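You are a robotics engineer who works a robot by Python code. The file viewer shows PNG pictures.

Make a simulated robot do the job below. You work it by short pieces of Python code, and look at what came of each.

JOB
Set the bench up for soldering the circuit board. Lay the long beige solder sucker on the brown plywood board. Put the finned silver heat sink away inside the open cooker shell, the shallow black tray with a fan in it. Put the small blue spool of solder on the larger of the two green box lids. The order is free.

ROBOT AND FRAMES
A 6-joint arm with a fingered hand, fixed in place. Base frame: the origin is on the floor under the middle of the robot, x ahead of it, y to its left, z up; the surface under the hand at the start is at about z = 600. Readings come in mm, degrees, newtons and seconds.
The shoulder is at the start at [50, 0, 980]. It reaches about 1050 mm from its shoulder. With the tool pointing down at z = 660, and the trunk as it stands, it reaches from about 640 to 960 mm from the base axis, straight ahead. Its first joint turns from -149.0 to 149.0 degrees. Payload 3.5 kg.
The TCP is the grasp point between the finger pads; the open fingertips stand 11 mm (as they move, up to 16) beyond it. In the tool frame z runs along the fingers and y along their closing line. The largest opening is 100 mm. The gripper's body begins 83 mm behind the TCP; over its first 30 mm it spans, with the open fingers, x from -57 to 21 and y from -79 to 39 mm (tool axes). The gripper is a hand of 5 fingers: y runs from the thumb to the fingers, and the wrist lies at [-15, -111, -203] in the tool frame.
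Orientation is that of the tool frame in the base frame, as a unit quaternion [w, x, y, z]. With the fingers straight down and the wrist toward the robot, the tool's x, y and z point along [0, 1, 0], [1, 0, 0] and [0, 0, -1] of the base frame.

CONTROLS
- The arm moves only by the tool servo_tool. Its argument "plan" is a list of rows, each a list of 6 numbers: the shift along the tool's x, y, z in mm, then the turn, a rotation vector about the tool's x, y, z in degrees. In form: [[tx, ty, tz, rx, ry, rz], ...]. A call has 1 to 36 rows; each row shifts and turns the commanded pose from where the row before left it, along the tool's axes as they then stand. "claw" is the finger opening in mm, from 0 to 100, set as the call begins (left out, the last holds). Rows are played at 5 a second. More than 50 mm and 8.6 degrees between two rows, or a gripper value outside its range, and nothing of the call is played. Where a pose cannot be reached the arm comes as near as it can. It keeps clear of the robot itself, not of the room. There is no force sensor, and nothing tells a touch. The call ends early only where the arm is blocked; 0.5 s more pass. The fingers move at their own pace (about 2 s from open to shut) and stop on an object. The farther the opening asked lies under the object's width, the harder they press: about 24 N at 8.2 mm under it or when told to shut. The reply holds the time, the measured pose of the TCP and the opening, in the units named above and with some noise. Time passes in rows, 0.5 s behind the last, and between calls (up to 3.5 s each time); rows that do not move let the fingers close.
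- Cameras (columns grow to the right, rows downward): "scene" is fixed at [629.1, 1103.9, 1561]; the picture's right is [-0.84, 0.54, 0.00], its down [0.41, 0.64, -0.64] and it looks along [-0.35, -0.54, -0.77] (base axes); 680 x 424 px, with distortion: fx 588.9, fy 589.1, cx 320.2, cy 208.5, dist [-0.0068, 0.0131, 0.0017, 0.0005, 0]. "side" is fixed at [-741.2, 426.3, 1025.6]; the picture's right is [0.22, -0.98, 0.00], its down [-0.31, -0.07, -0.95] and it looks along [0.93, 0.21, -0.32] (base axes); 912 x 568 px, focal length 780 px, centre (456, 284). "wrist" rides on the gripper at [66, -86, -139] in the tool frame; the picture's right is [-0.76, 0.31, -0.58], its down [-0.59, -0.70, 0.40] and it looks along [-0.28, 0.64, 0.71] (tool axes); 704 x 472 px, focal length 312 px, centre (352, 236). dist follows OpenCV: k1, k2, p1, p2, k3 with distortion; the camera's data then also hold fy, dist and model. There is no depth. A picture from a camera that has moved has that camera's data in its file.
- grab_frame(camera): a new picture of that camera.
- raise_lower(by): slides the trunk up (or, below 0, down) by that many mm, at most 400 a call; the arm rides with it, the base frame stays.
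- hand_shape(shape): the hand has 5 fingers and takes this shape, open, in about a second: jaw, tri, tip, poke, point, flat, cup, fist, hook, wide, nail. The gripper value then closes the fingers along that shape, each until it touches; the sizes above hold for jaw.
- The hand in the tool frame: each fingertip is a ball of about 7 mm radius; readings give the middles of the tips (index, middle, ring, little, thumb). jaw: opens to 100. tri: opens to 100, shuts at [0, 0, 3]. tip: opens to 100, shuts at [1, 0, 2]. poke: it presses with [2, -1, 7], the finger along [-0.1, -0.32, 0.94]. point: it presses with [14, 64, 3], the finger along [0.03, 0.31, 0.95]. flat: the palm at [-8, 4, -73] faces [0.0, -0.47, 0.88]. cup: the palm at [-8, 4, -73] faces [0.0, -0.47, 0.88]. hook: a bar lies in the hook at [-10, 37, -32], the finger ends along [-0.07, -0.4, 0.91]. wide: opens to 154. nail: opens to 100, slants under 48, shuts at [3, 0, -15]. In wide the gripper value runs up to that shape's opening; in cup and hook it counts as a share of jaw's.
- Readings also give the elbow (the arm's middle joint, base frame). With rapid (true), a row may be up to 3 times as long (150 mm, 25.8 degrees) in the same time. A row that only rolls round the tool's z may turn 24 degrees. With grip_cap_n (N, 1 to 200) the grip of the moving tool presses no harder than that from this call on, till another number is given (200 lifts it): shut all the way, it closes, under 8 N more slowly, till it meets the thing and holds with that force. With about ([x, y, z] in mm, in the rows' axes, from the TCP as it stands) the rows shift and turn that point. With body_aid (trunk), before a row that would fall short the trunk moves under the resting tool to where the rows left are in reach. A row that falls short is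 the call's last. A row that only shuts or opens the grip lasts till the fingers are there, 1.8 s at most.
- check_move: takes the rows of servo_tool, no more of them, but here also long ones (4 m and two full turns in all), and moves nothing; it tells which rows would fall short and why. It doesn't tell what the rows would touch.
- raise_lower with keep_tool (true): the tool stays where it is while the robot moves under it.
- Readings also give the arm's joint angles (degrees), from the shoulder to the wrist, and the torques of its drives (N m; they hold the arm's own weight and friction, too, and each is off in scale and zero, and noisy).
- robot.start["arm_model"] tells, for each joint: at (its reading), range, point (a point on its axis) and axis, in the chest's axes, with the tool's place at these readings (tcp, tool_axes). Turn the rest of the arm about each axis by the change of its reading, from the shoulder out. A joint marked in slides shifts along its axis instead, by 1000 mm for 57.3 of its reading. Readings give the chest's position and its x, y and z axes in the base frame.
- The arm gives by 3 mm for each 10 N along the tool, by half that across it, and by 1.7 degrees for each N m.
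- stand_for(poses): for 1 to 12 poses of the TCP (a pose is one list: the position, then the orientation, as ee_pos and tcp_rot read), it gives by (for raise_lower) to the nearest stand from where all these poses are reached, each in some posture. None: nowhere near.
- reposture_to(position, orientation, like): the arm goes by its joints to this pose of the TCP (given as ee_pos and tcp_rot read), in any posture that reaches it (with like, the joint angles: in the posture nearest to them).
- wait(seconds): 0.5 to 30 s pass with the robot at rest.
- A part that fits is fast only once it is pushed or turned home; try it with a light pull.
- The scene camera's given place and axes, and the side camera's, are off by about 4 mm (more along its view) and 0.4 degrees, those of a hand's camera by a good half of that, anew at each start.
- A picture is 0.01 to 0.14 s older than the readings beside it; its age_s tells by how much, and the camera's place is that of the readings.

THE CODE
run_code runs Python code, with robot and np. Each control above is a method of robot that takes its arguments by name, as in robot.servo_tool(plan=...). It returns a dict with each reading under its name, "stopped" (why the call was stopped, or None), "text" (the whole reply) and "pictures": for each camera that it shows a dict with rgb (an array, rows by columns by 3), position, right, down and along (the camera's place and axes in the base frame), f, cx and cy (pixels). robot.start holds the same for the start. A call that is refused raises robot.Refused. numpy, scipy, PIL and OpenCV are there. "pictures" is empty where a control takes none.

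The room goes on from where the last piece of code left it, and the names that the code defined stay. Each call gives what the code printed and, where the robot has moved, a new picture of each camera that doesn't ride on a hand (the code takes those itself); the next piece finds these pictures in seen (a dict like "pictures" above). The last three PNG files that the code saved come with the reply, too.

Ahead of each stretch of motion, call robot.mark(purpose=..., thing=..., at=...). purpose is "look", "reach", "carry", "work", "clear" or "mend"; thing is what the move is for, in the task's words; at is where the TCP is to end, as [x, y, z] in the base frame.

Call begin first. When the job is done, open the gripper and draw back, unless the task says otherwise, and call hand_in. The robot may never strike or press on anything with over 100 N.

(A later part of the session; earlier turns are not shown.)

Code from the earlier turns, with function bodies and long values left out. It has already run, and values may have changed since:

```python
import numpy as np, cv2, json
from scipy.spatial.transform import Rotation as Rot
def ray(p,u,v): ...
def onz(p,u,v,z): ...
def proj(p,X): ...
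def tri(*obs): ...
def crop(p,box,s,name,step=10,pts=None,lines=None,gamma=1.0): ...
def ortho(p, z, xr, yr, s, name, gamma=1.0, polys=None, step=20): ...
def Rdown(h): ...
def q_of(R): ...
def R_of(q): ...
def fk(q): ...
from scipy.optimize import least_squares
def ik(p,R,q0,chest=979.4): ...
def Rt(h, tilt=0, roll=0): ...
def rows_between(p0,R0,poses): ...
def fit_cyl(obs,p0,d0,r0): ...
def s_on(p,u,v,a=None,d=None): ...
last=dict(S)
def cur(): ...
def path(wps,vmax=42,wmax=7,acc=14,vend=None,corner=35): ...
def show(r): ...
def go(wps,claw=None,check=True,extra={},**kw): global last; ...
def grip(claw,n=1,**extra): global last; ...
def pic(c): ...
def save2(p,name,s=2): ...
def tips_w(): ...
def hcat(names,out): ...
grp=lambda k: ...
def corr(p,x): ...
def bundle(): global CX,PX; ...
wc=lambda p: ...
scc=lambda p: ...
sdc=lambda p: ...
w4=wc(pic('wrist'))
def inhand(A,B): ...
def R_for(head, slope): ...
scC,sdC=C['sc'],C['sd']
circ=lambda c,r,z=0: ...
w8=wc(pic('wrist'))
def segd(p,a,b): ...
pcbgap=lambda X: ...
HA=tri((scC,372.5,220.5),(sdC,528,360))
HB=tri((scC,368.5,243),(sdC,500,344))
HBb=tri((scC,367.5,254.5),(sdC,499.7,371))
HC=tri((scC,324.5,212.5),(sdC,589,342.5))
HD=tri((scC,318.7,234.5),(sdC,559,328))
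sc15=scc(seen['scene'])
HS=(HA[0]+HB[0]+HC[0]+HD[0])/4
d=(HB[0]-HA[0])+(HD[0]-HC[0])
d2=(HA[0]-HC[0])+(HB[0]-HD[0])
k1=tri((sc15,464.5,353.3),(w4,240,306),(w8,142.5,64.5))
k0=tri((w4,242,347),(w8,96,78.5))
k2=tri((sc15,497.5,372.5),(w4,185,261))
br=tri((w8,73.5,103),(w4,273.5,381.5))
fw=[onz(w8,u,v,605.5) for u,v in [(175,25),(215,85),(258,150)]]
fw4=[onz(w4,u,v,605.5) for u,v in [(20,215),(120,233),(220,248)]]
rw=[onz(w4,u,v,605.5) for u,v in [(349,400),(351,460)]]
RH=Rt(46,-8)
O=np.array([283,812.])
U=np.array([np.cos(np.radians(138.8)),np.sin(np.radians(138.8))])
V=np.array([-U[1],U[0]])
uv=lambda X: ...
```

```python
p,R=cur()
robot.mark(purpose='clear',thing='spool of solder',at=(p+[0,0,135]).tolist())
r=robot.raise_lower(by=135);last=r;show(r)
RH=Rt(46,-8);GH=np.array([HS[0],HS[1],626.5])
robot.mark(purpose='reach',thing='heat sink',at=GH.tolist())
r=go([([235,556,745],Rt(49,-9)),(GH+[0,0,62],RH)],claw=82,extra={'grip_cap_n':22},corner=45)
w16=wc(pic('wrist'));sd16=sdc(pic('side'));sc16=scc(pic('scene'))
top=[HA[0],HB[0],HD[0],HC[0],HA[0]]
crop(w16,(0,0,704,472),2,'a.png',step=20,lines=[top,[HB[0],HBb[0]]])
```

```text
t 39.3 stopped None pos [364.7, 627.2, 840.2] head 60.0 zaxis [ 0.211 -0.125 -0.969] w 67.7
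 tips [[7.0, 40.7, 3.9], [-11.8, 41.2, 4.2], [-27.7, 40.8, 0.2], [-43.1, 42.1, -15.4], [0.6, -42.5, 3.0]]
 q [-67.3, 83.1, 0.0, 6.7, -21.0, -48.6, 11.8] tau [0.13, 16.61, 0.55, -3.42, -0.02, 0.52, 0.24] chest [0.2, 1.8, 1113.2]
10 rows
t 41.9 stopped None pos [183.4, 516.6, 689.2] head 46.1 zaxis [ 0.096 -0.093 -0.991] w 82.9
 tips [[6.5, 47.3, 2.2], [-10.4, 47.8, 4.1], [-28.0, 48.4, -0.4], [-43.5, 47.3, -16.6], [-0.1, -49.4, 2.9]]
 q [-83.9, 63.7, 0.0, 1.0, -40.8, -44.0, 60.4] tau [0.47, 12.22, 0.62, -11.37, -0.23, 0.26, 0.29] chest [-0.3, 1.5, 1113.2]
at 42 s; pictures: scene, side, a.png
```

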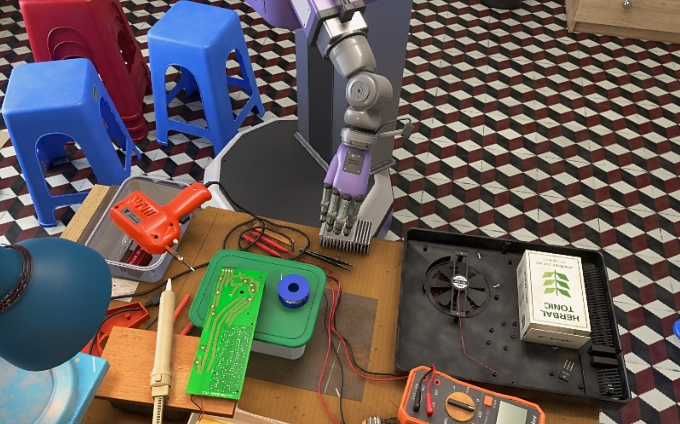

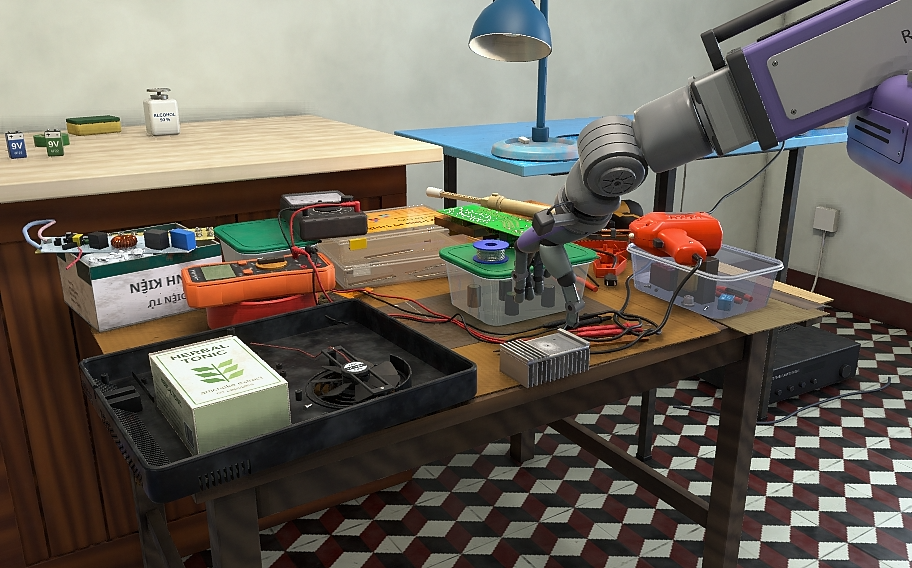

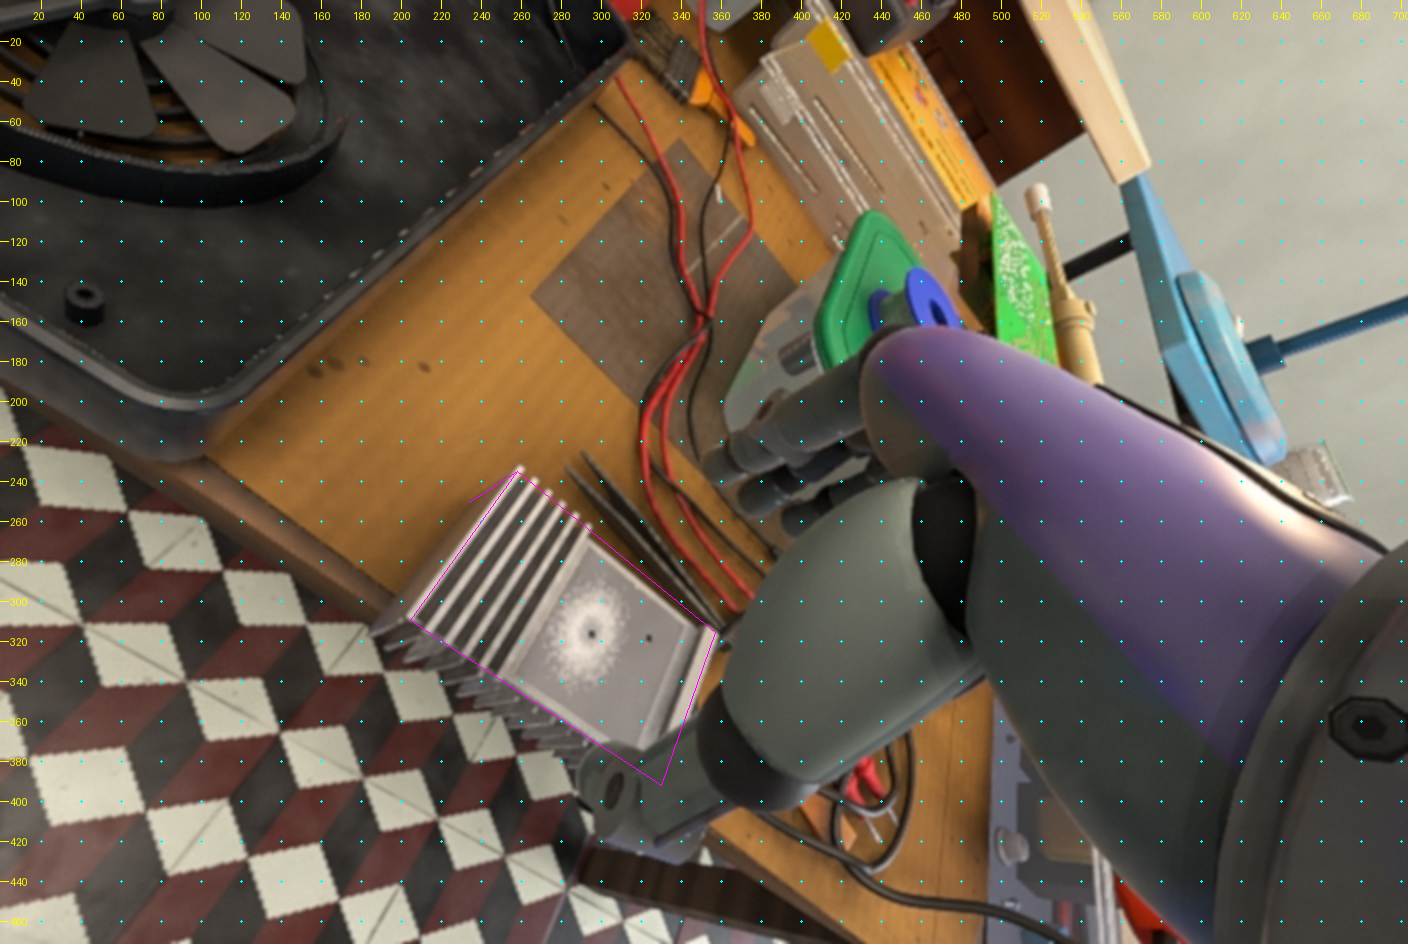

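```python
GH=np.array([HS[0]+0.5,HS[1]+0.8,626.0])
robot.mark(purpose='reach',thing='heat sink',at=GH.tolist())
r=go([(GH,RH)],vmax=25,acc=12,vend=6)
w17=wc(pic('wrist'));crop(w17,(180,150,500,460),3,'c1.png',step=20,lines=[top],pts=tips_w())
p,R=cur();print(R.T@(HS-p))
assert abs((R.T@(HS-p))[1])<4 and r['stopped'] is None
r=grip(38)
w18=wc(pic('wrist'));crop(w18,(180,150,500,460),3,'c2.png',step=20,lines=[top],pts=tips_w());hcat(['c1.png','c2.png'],'a.png')
crop(sdc(pic('side')),(480,290,620,400),8,'b.png',lines=[top],pts=tips_w())
```

```text
6 rows
t 43.4 stopped None pos [183.6, 518.1, 625.4] head 46.1 zaxis [ 0.096 -0.093 -0.991] w 82.9
 tips [[6.5, 47.3, 2.2], [-10.4, 47.8, 4.1], [-28.0, 48.4, -0.4], [-43.5, 47.3, -16.6], [-0.1, -49.4, 2.9]]
 q [-83.9, 57.5, 0.0, 2.9, -45.4, -39.5, 66.6] tau [0.75, 12.08, 0.38, -14.83, -0.24, 0.19, 0.21] chest [-0.3, 1.5, 1113.2]
[ -2.87769685  -0.95766025 -13.15866626]
t 44.8 stopped None pos [183.6, 517.9, 625.3] head 46.1 zaxis [ 0.096 -0.093 -0.991] w 53.1
 tips [[6.3, 31.5, 3.7], [-11.6, 31.4, 4.1], [-28.7, 29.9, 0.8], [-43.4, 30.8, -11.6], [1.0, -33.4, 3.6]]
 q [-83.8, 57.6, 0.0, 2.9, -45.3, -39.5, 66.5] tau [0.56, 13.26, 0.41, -14.35, -0.18, 0.22, 0.22] chest [-0.3, 1.5, 1113.2]
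at 45 s; pictures: scene, side, a.png, b.png
```

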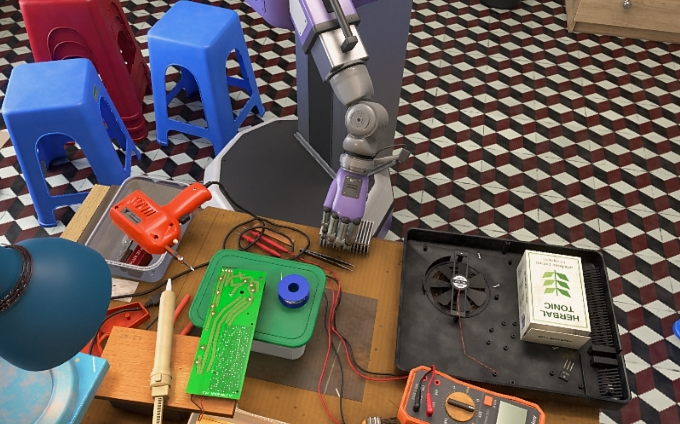

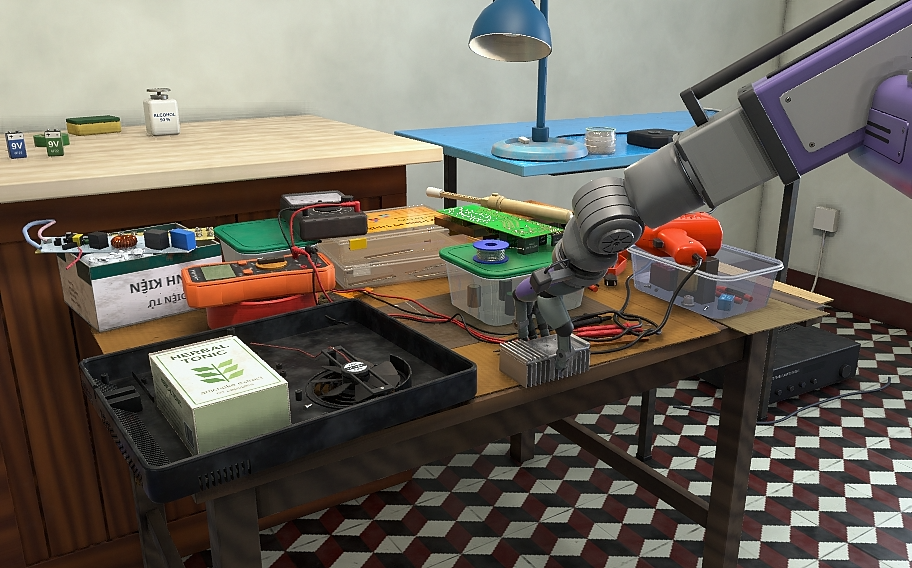

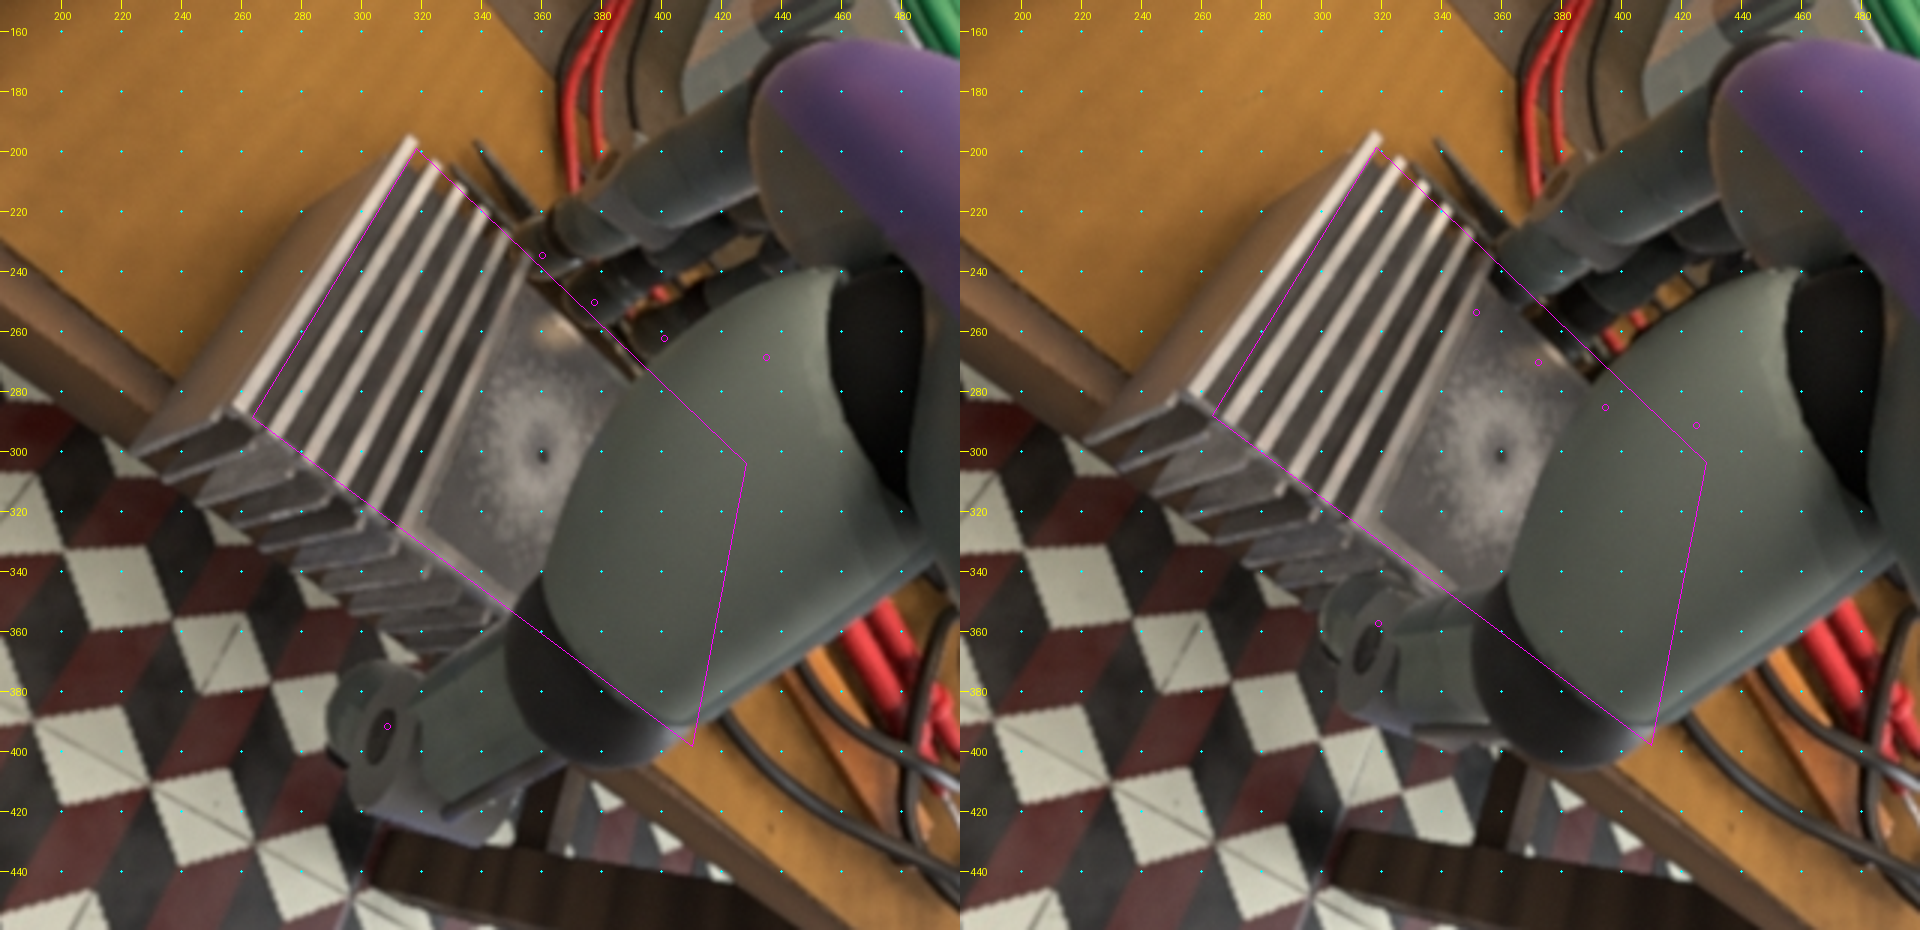

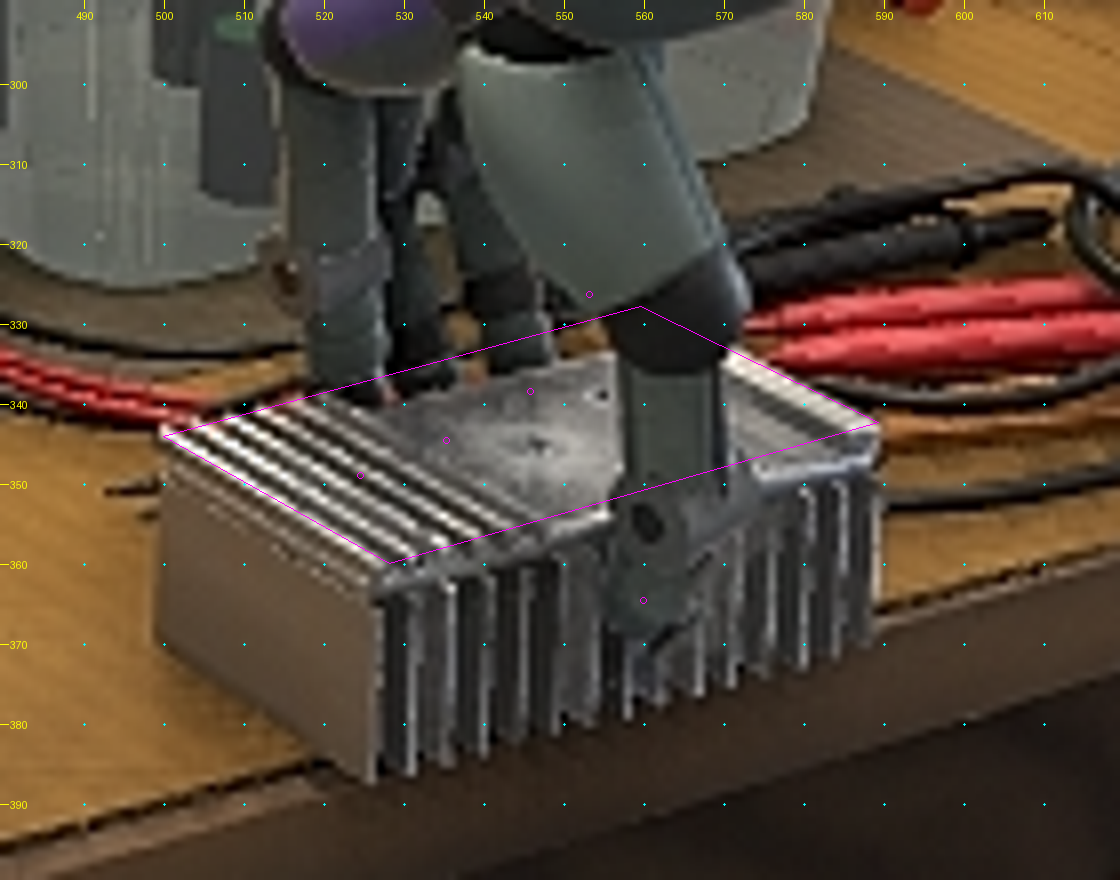

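```python
p,R=cur()
# heat sink outline in the tool frame (it turned about 1.5 deg on closing)
Rz=Rot.from_euler('z',-1.5,degrees=True).as_matrix()
box_w=[HS+Rz@(np.array([q[0],q[1],z])-HS) for z in (638.8,601) for q in (HA[0],HB[0],HD[0],HC[0])]
box_t=np.array([R.T@(q-p) for q in box_w]);c_t=box_t[4:].mean(0)
RT=Rt(48.8+1.6,-8)
def place(u,v,z,R=RT): return np.r_[O+u*U+v*V,z]-R@c_t
PT_=place(56,62,606.5);print(PT_)
robot.mark(purpose='carry',thing='heat sink',at=PT_.tolist())
r=go([([p[0],p[1]+6,700],RH),(place(56,85,682),RT),(place(56,66,655),RT)],vmax=38,acc=10,vend=8,corner=36)
def boxlines(B): return [list(B[:4])+[B[0]],list(B[4:])+[B[4]]]+[[B[i],B[i+4]] for i in range(4)]
w19=wc(pic('wrist'));sd19=sdc(pic('side'));sc19=scc(pic('scene'))
p,R=cur();B=box_t@R.T+p;print([uv(q) for q in B[4:]],B[4:,2])
wall=[np.r_[O+150*U,643],np.r_[O,643],np.r_[O+200*V,643]]
crop(w19,(120,100,520,472),4,'a.png',step=20,lines=boxlines(B)+[wall,[k0[0],k1[0],k2[0]]],gamma=0.7)
crop(sd19,(270,230,430,370),8,'b.png',lines=boxlines(B)+[wall],gamma=0.7)
crop(sc19,(380,280,490,390),10,'c.png',lines=boxlines(B)+[wall],gamma=0.7)
```

```text
[199.69910149 803.5633592  630.79406754]
14 rows
t 48.1 stopped None pos [197.8, 800.1, 680.9] head 50.2 zaxis [ 0.112 -0.089 -0.99 ] w 44.2
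 tips [[6.3, 31.5, 3.7], [-10.8, 29.9, 4.0], [-28.0, 27.4, -0.2], [-43.2, 27.0, -11.0], [1.0, -33.4, 3.6]]
 q [-84.9, 72.5, 0.0, 16.0, -35.3, -49.4, 50.0] tau [0.12, 20.58, 0.61, -8.81, -0.39, 0.49, 0.26] chest [-0.5, 2.5, 1113.8]
[(104.5, 94.3), (104.3, 36.4), (5.6, 37.0), (5.9, 95.5)] [656.03440569 656.22872246 657.18326801 656.98602871]
at 48 s; pictures: scene, side, a.png, b.png, c.png
```

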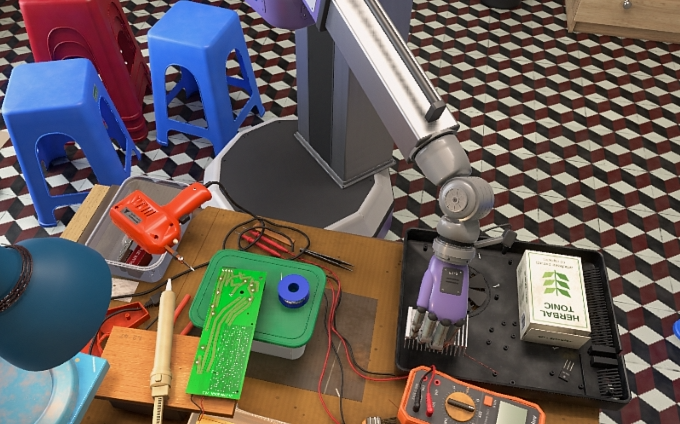

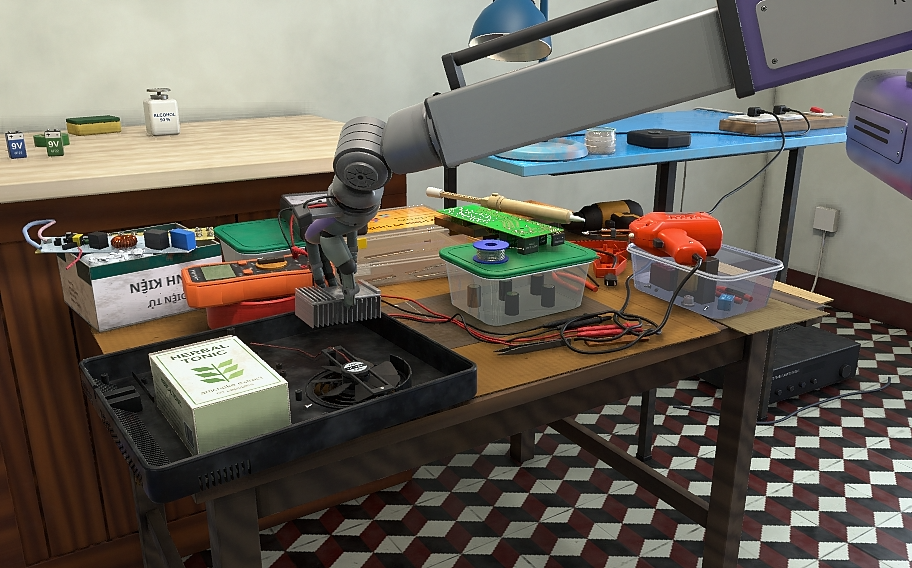

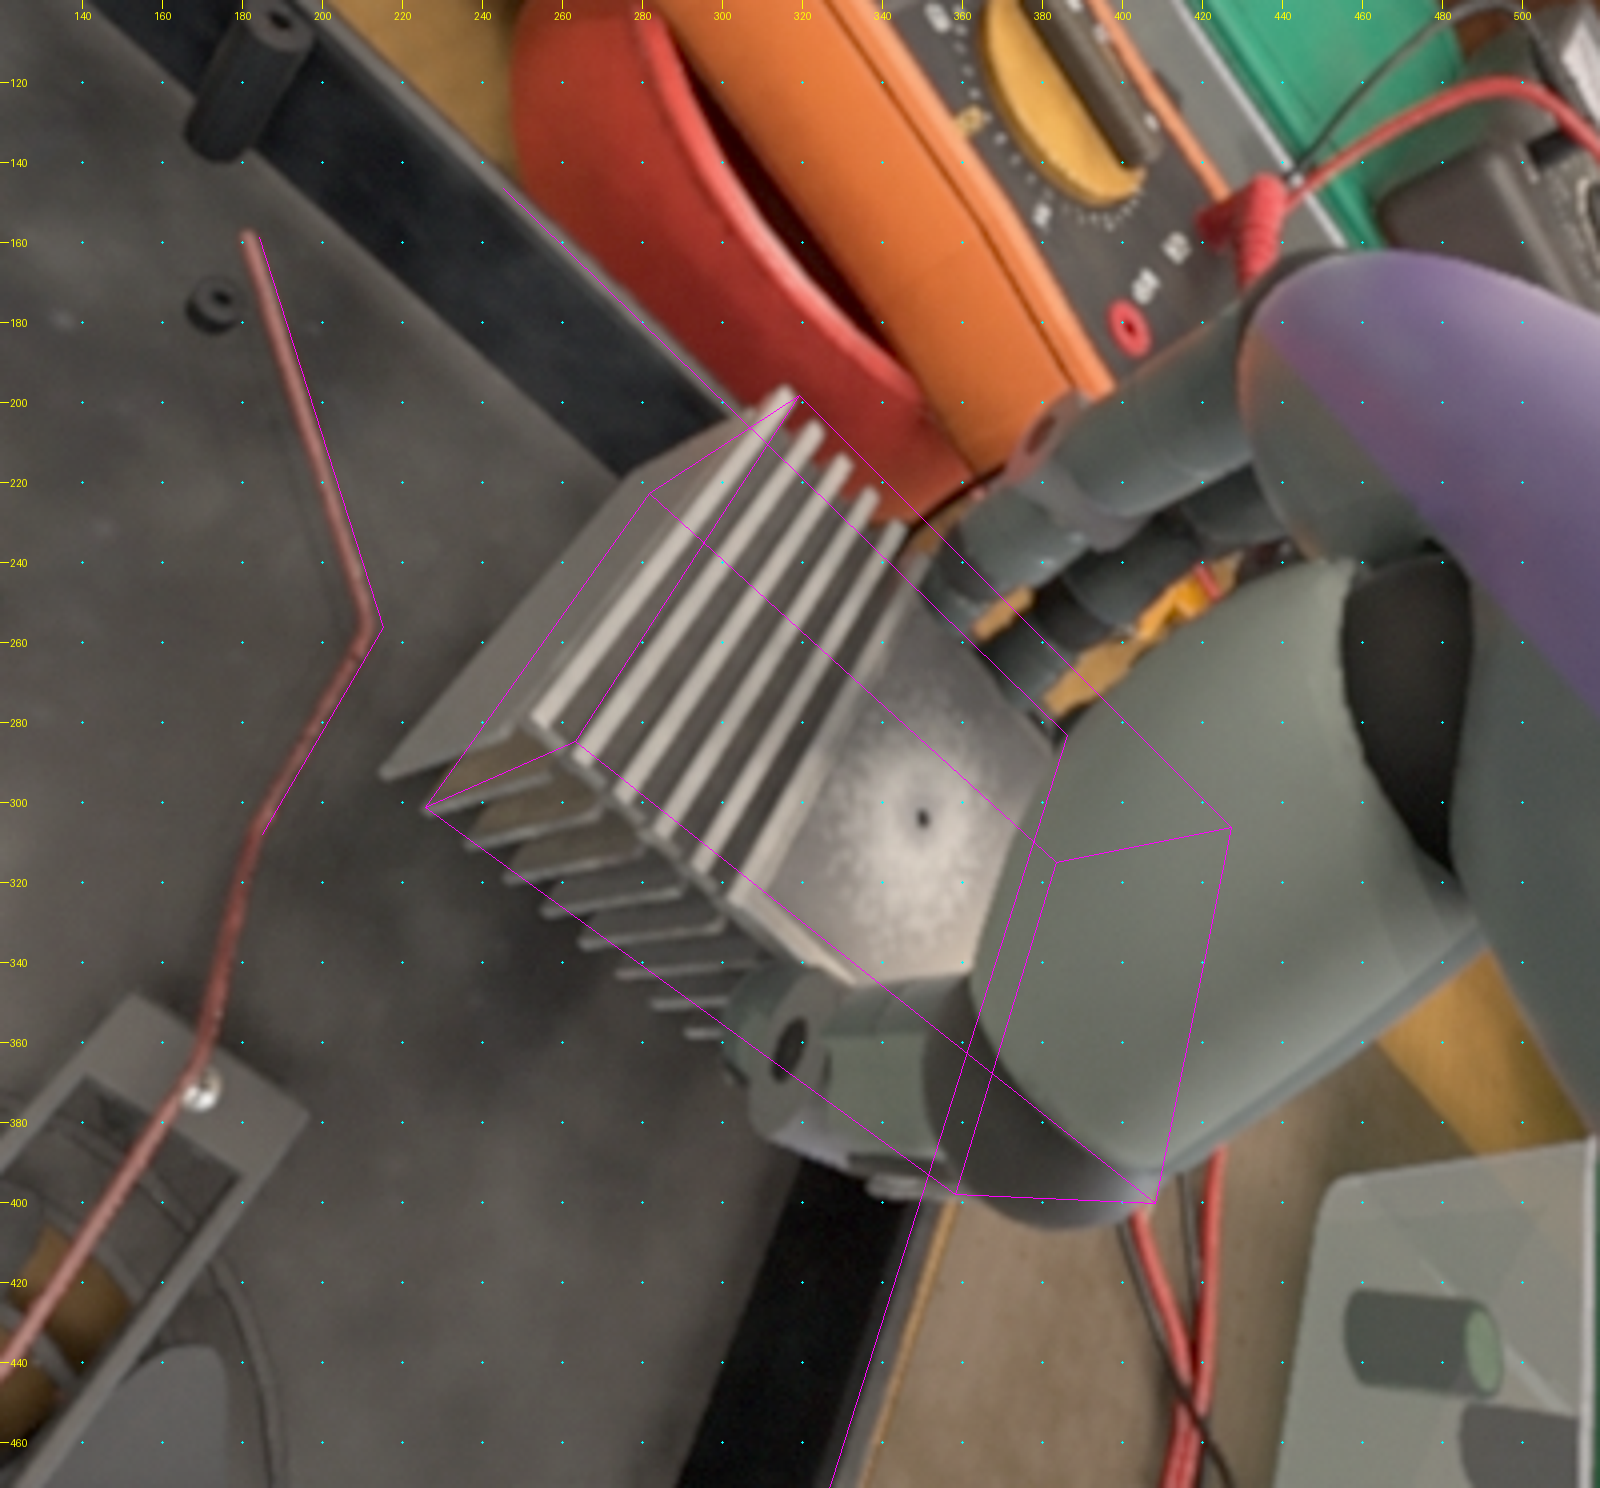

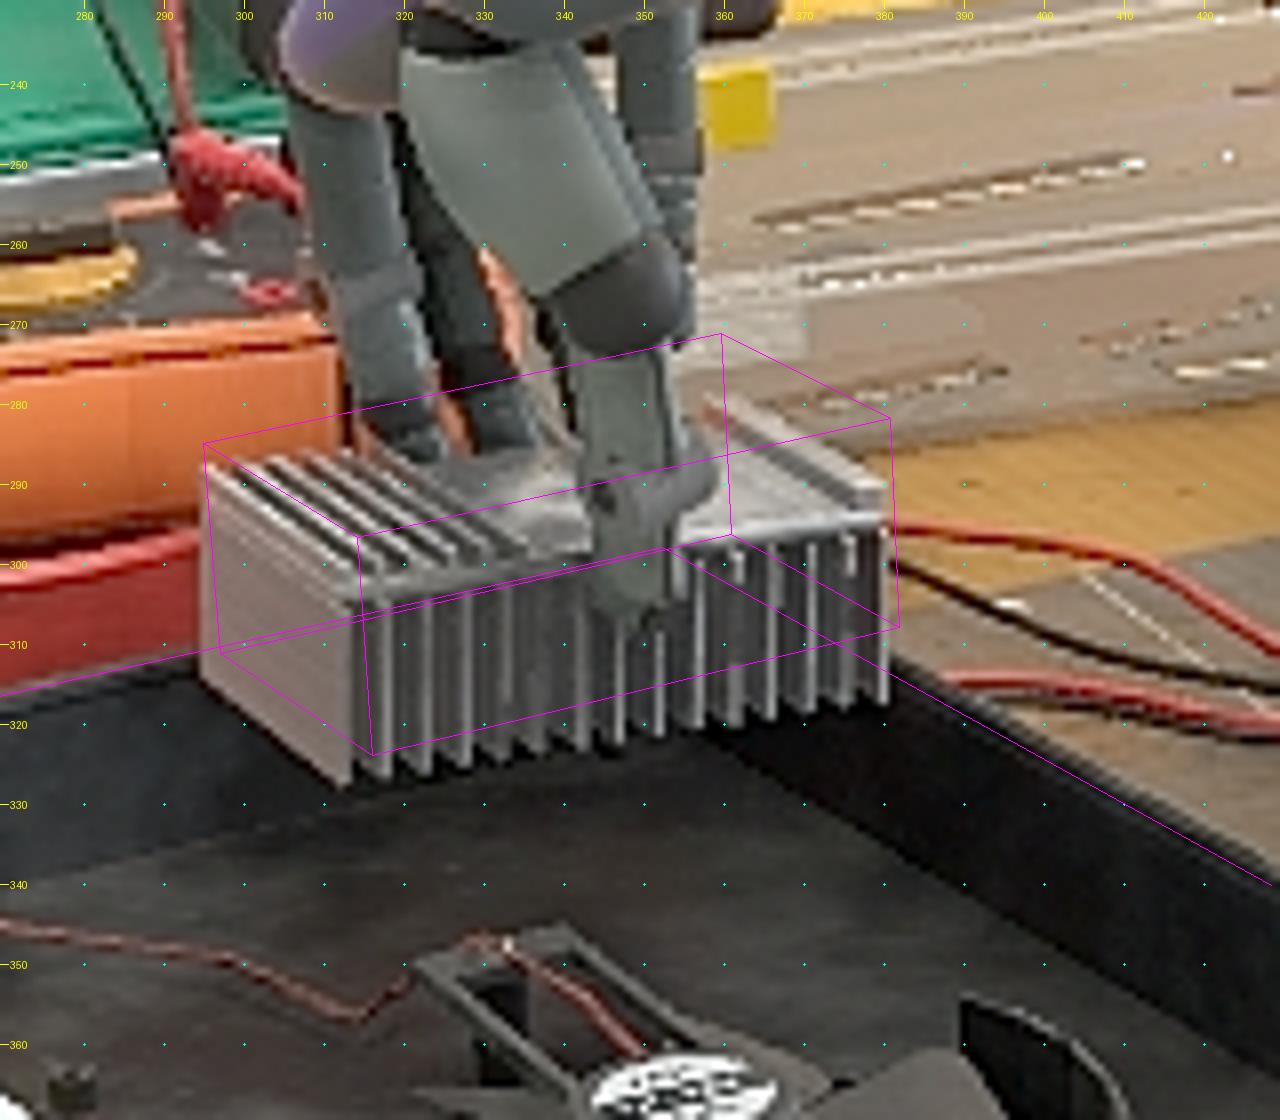

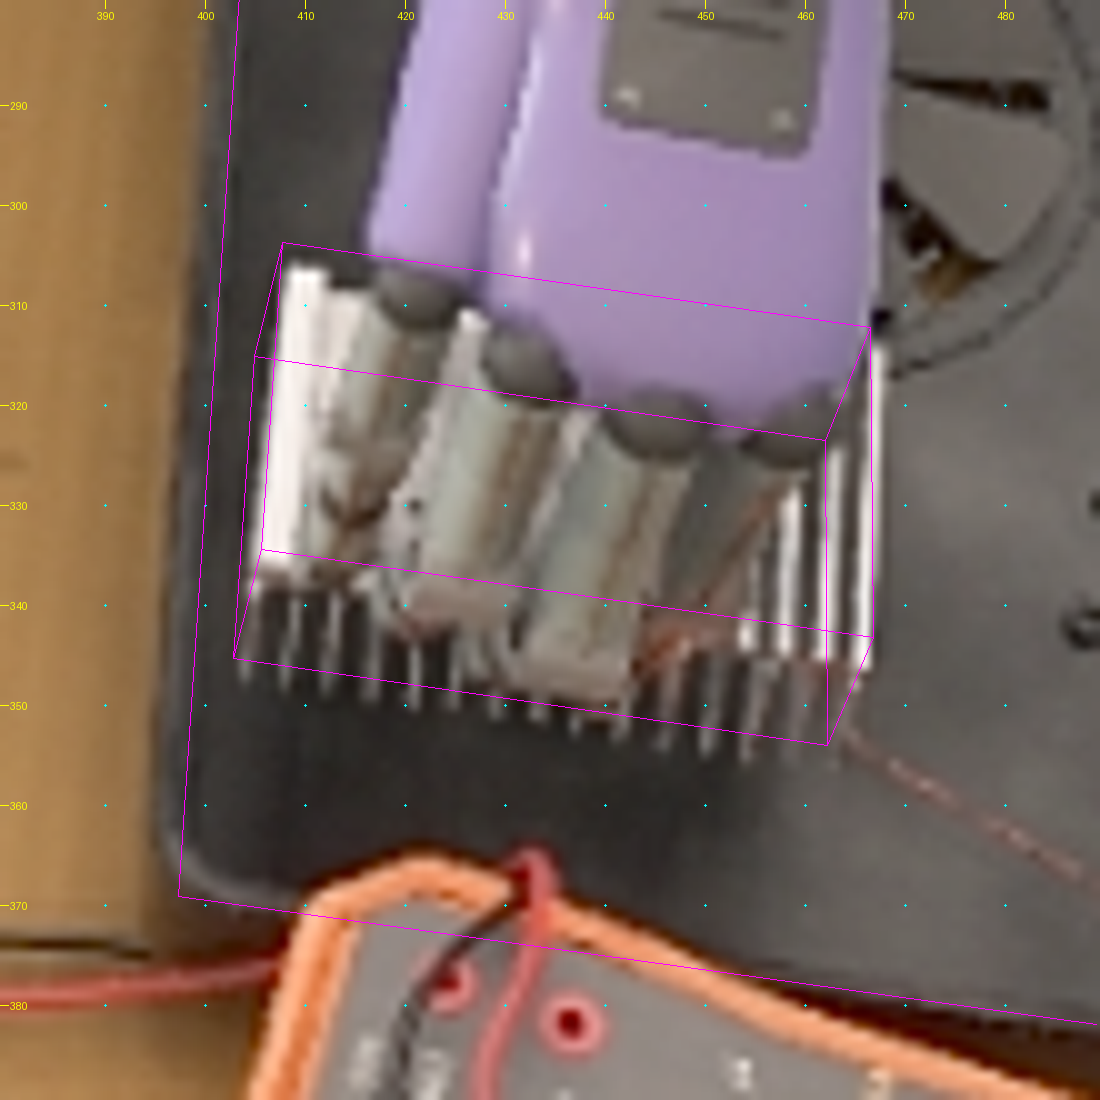

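```python
Mb=np.array([[49.3,-29,37.8],[49.3,29,37.8],[-49.3,29,37.8],[-49.3,-29,37.8],[49.3,-29,0],[49.3,29,0],[-49.3,29,0],[-49.3,-29,0]]) # A,B,D,C ; x along U, y along -V
def fitbox(ob,x0):
    def mk(x): return Mb@Rot.from_rotvec(np.radians(x[3:])).as_matrix().T@np.array([[U[0],U[1],0],[-V[0],-V[1],0],[0,0,1]])+x[:3]
    r=least_squares(lambda x:np.concatenate([(proj(c,mk(x)[i])[0]-[u,v])*w for c,i,u,v,w in ob]),x0);print(r.x.round(1),r.fun.round(1));return mk(r.x)
ob=[(sd19,1,295,287.5,1),(sd19,0,312.5,300.5,1),(sd19,4,313,328,1),(sd19,5,294.7,314,1),(sd19,3,379.5,290,1),(sd19,7,380,317.5,1),(sd19,2,358.5,278.5,1),
    (sc19,0,468,314.3,1),(sc19,1,466.6,346,1),(sc19,3,408.5,306,1),(sc19,2,405.3,335.5,1),(w19,0,253,279,.4),(w19,1,315.5,196,.4),(w19,4,215,293,.4),(w19,5,275,218,.4)]
B=fitbox(ob,[198,800,650,0,0,0]);print([uv(q) for q in B],B[:,2].round(1))
print([(uv(t),t[2].round(1)) for t in tips_w()])
wn=wc(pic('wrist'));print('change since',np.abs(cv2.GaussianBlur(wn['rgb'],(5,5),0).astype(int)-cv2.GaussianBlur(w19['rgb'],(5,5),0))[190:340,210:360].mean())
crop(wn,(180,160,420,400),6,'a.png',step=20,lines=boxlines(B),gamma=0.7)
```

```text
[195.2 801.8 649.2   1.1  -2.9   2.4] [-0.8  0.1 -0.7 -0.1 -1.  -0.1 -0.2  0.   0.2  0.2 -0.9 -1.1  1.6 -0.
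 -0.2  0.3  0.2 -0.7  0.4  0.5  0.4  0.8  0.2  0.7 -0.3  1.1  0.1  0.3
  0.5  0.7]
[(107.9, 93.2), (105.4, 35.2), (7.0, 39.3), (9.5, 97.3), (109.8, 92.4), (107.3, 34.5), (8.9, 38.6), (11.4, 96.5)] [689.  690.  684.9 683.9 651.2 652.2 647.2 646.1]
[((62.7, 33.7), np.float64(676.4)), ((45.7, 34.9), np.float64(678.6)), ((29.2, 37.0), np.float64(685.2)), ((15.7, 37.2), np.float64(698.1)), ((55.9, 98.5), np.float64(677.1))]
change since 1.381037037037037
at 48 s; pictures: a.png
```

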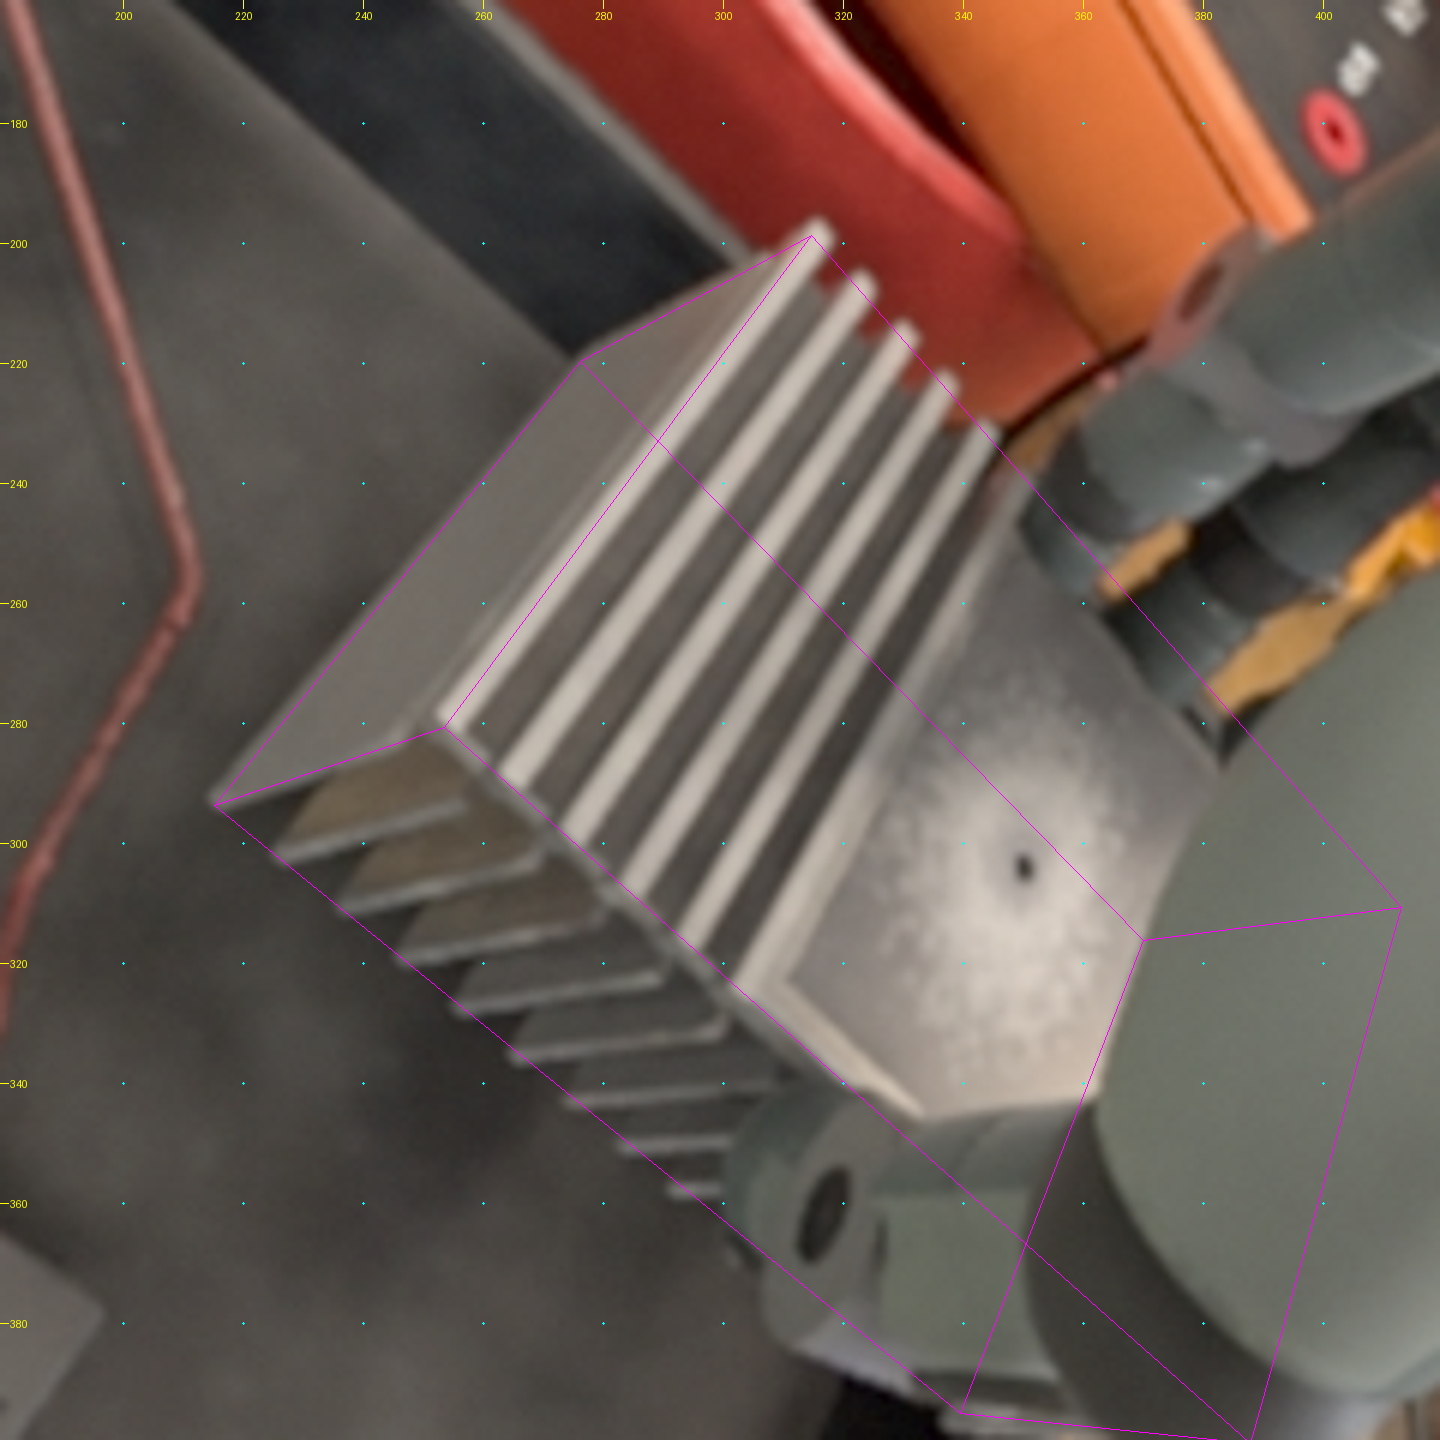

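```python
p,R=cur()
box_t=(B-p)@R;c_t=box_t[4:].mean(0)
Bw=Mb@np.array([[U[0],U[1],0],[-V[0],-V[1],0],[0,0,1]])
RT=Rot.align_vectors(Bw-Bw.mean(0),box_t-box_t.mean(0))[0].as_matrix()
PT_=place(55.5,61,607.5,RT);print(PT_,RT[:,2],np.degrees(np.arctan2(RT[1,1],RT[0,1])))
robot.mark(purpose='carry',thing='heat sink',at=PT_.tolist())
r=go([(place(56.5,62,640,RT),RT),(PT_,RT)],vmax=9,wmax=2.5,acc=6,vend=2.5,corner=6)
w20=wc(pic('wrist'));sd20=sdc(pic('side'));sc20=scc(pic('scene'))
p,R=cur();B=box_t@R.T+p;print([uv(q) for q in B[4:]],B[4:,2])
crop(w20,(140,120,500,440),4,'a.png',step=20,lines=boxlines(B)+[wall],gamma=0.6)
crop(sd20,(270,260,430,380),8,'b.png',lines=boxlines(B)+[wall],gamma=0.7)
crop(sc20,(380,290,490,390),10,'c.png',lines=boxlines(B)+[wall],gamma=0.7)
```

```text
[202.88406857 802.55527562 639.31579244] [ 0.1423904  -0.1308734  -0.98112034] 52.559678297656895
8 rows
t 50.0 stopped None pos [203.4, 804.0, 640.1] head 52.4 zaxis [ 0.15  -0.129 -0.98 ] w 44.3
 tips [[6.3, 31.5, 3.7], [-10.8, 31.0, 3.4], [-27.5, 26.1, 0.0], [-43.2, 27.0, -11.0], [-0.1, -33.9, 3.4]]
 q [-84.8, 69.8, 0.0, 17.3, -37.1, -48.4, 48.3] tau [-0.3, 16.84, 0.43, -9.45, 0.06, 0.06, 0.33] chest [-0.6, 2.1, 1114.0]
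[(105.3, 88.2), (105.2, 30.2), (6.6, 30.5), (6.7, 88.5)] [607.86197824 608.2756135  608.68074754 608.26711229]
at 50 s; pictures: scene, side, a.png, b.png, c.png
```

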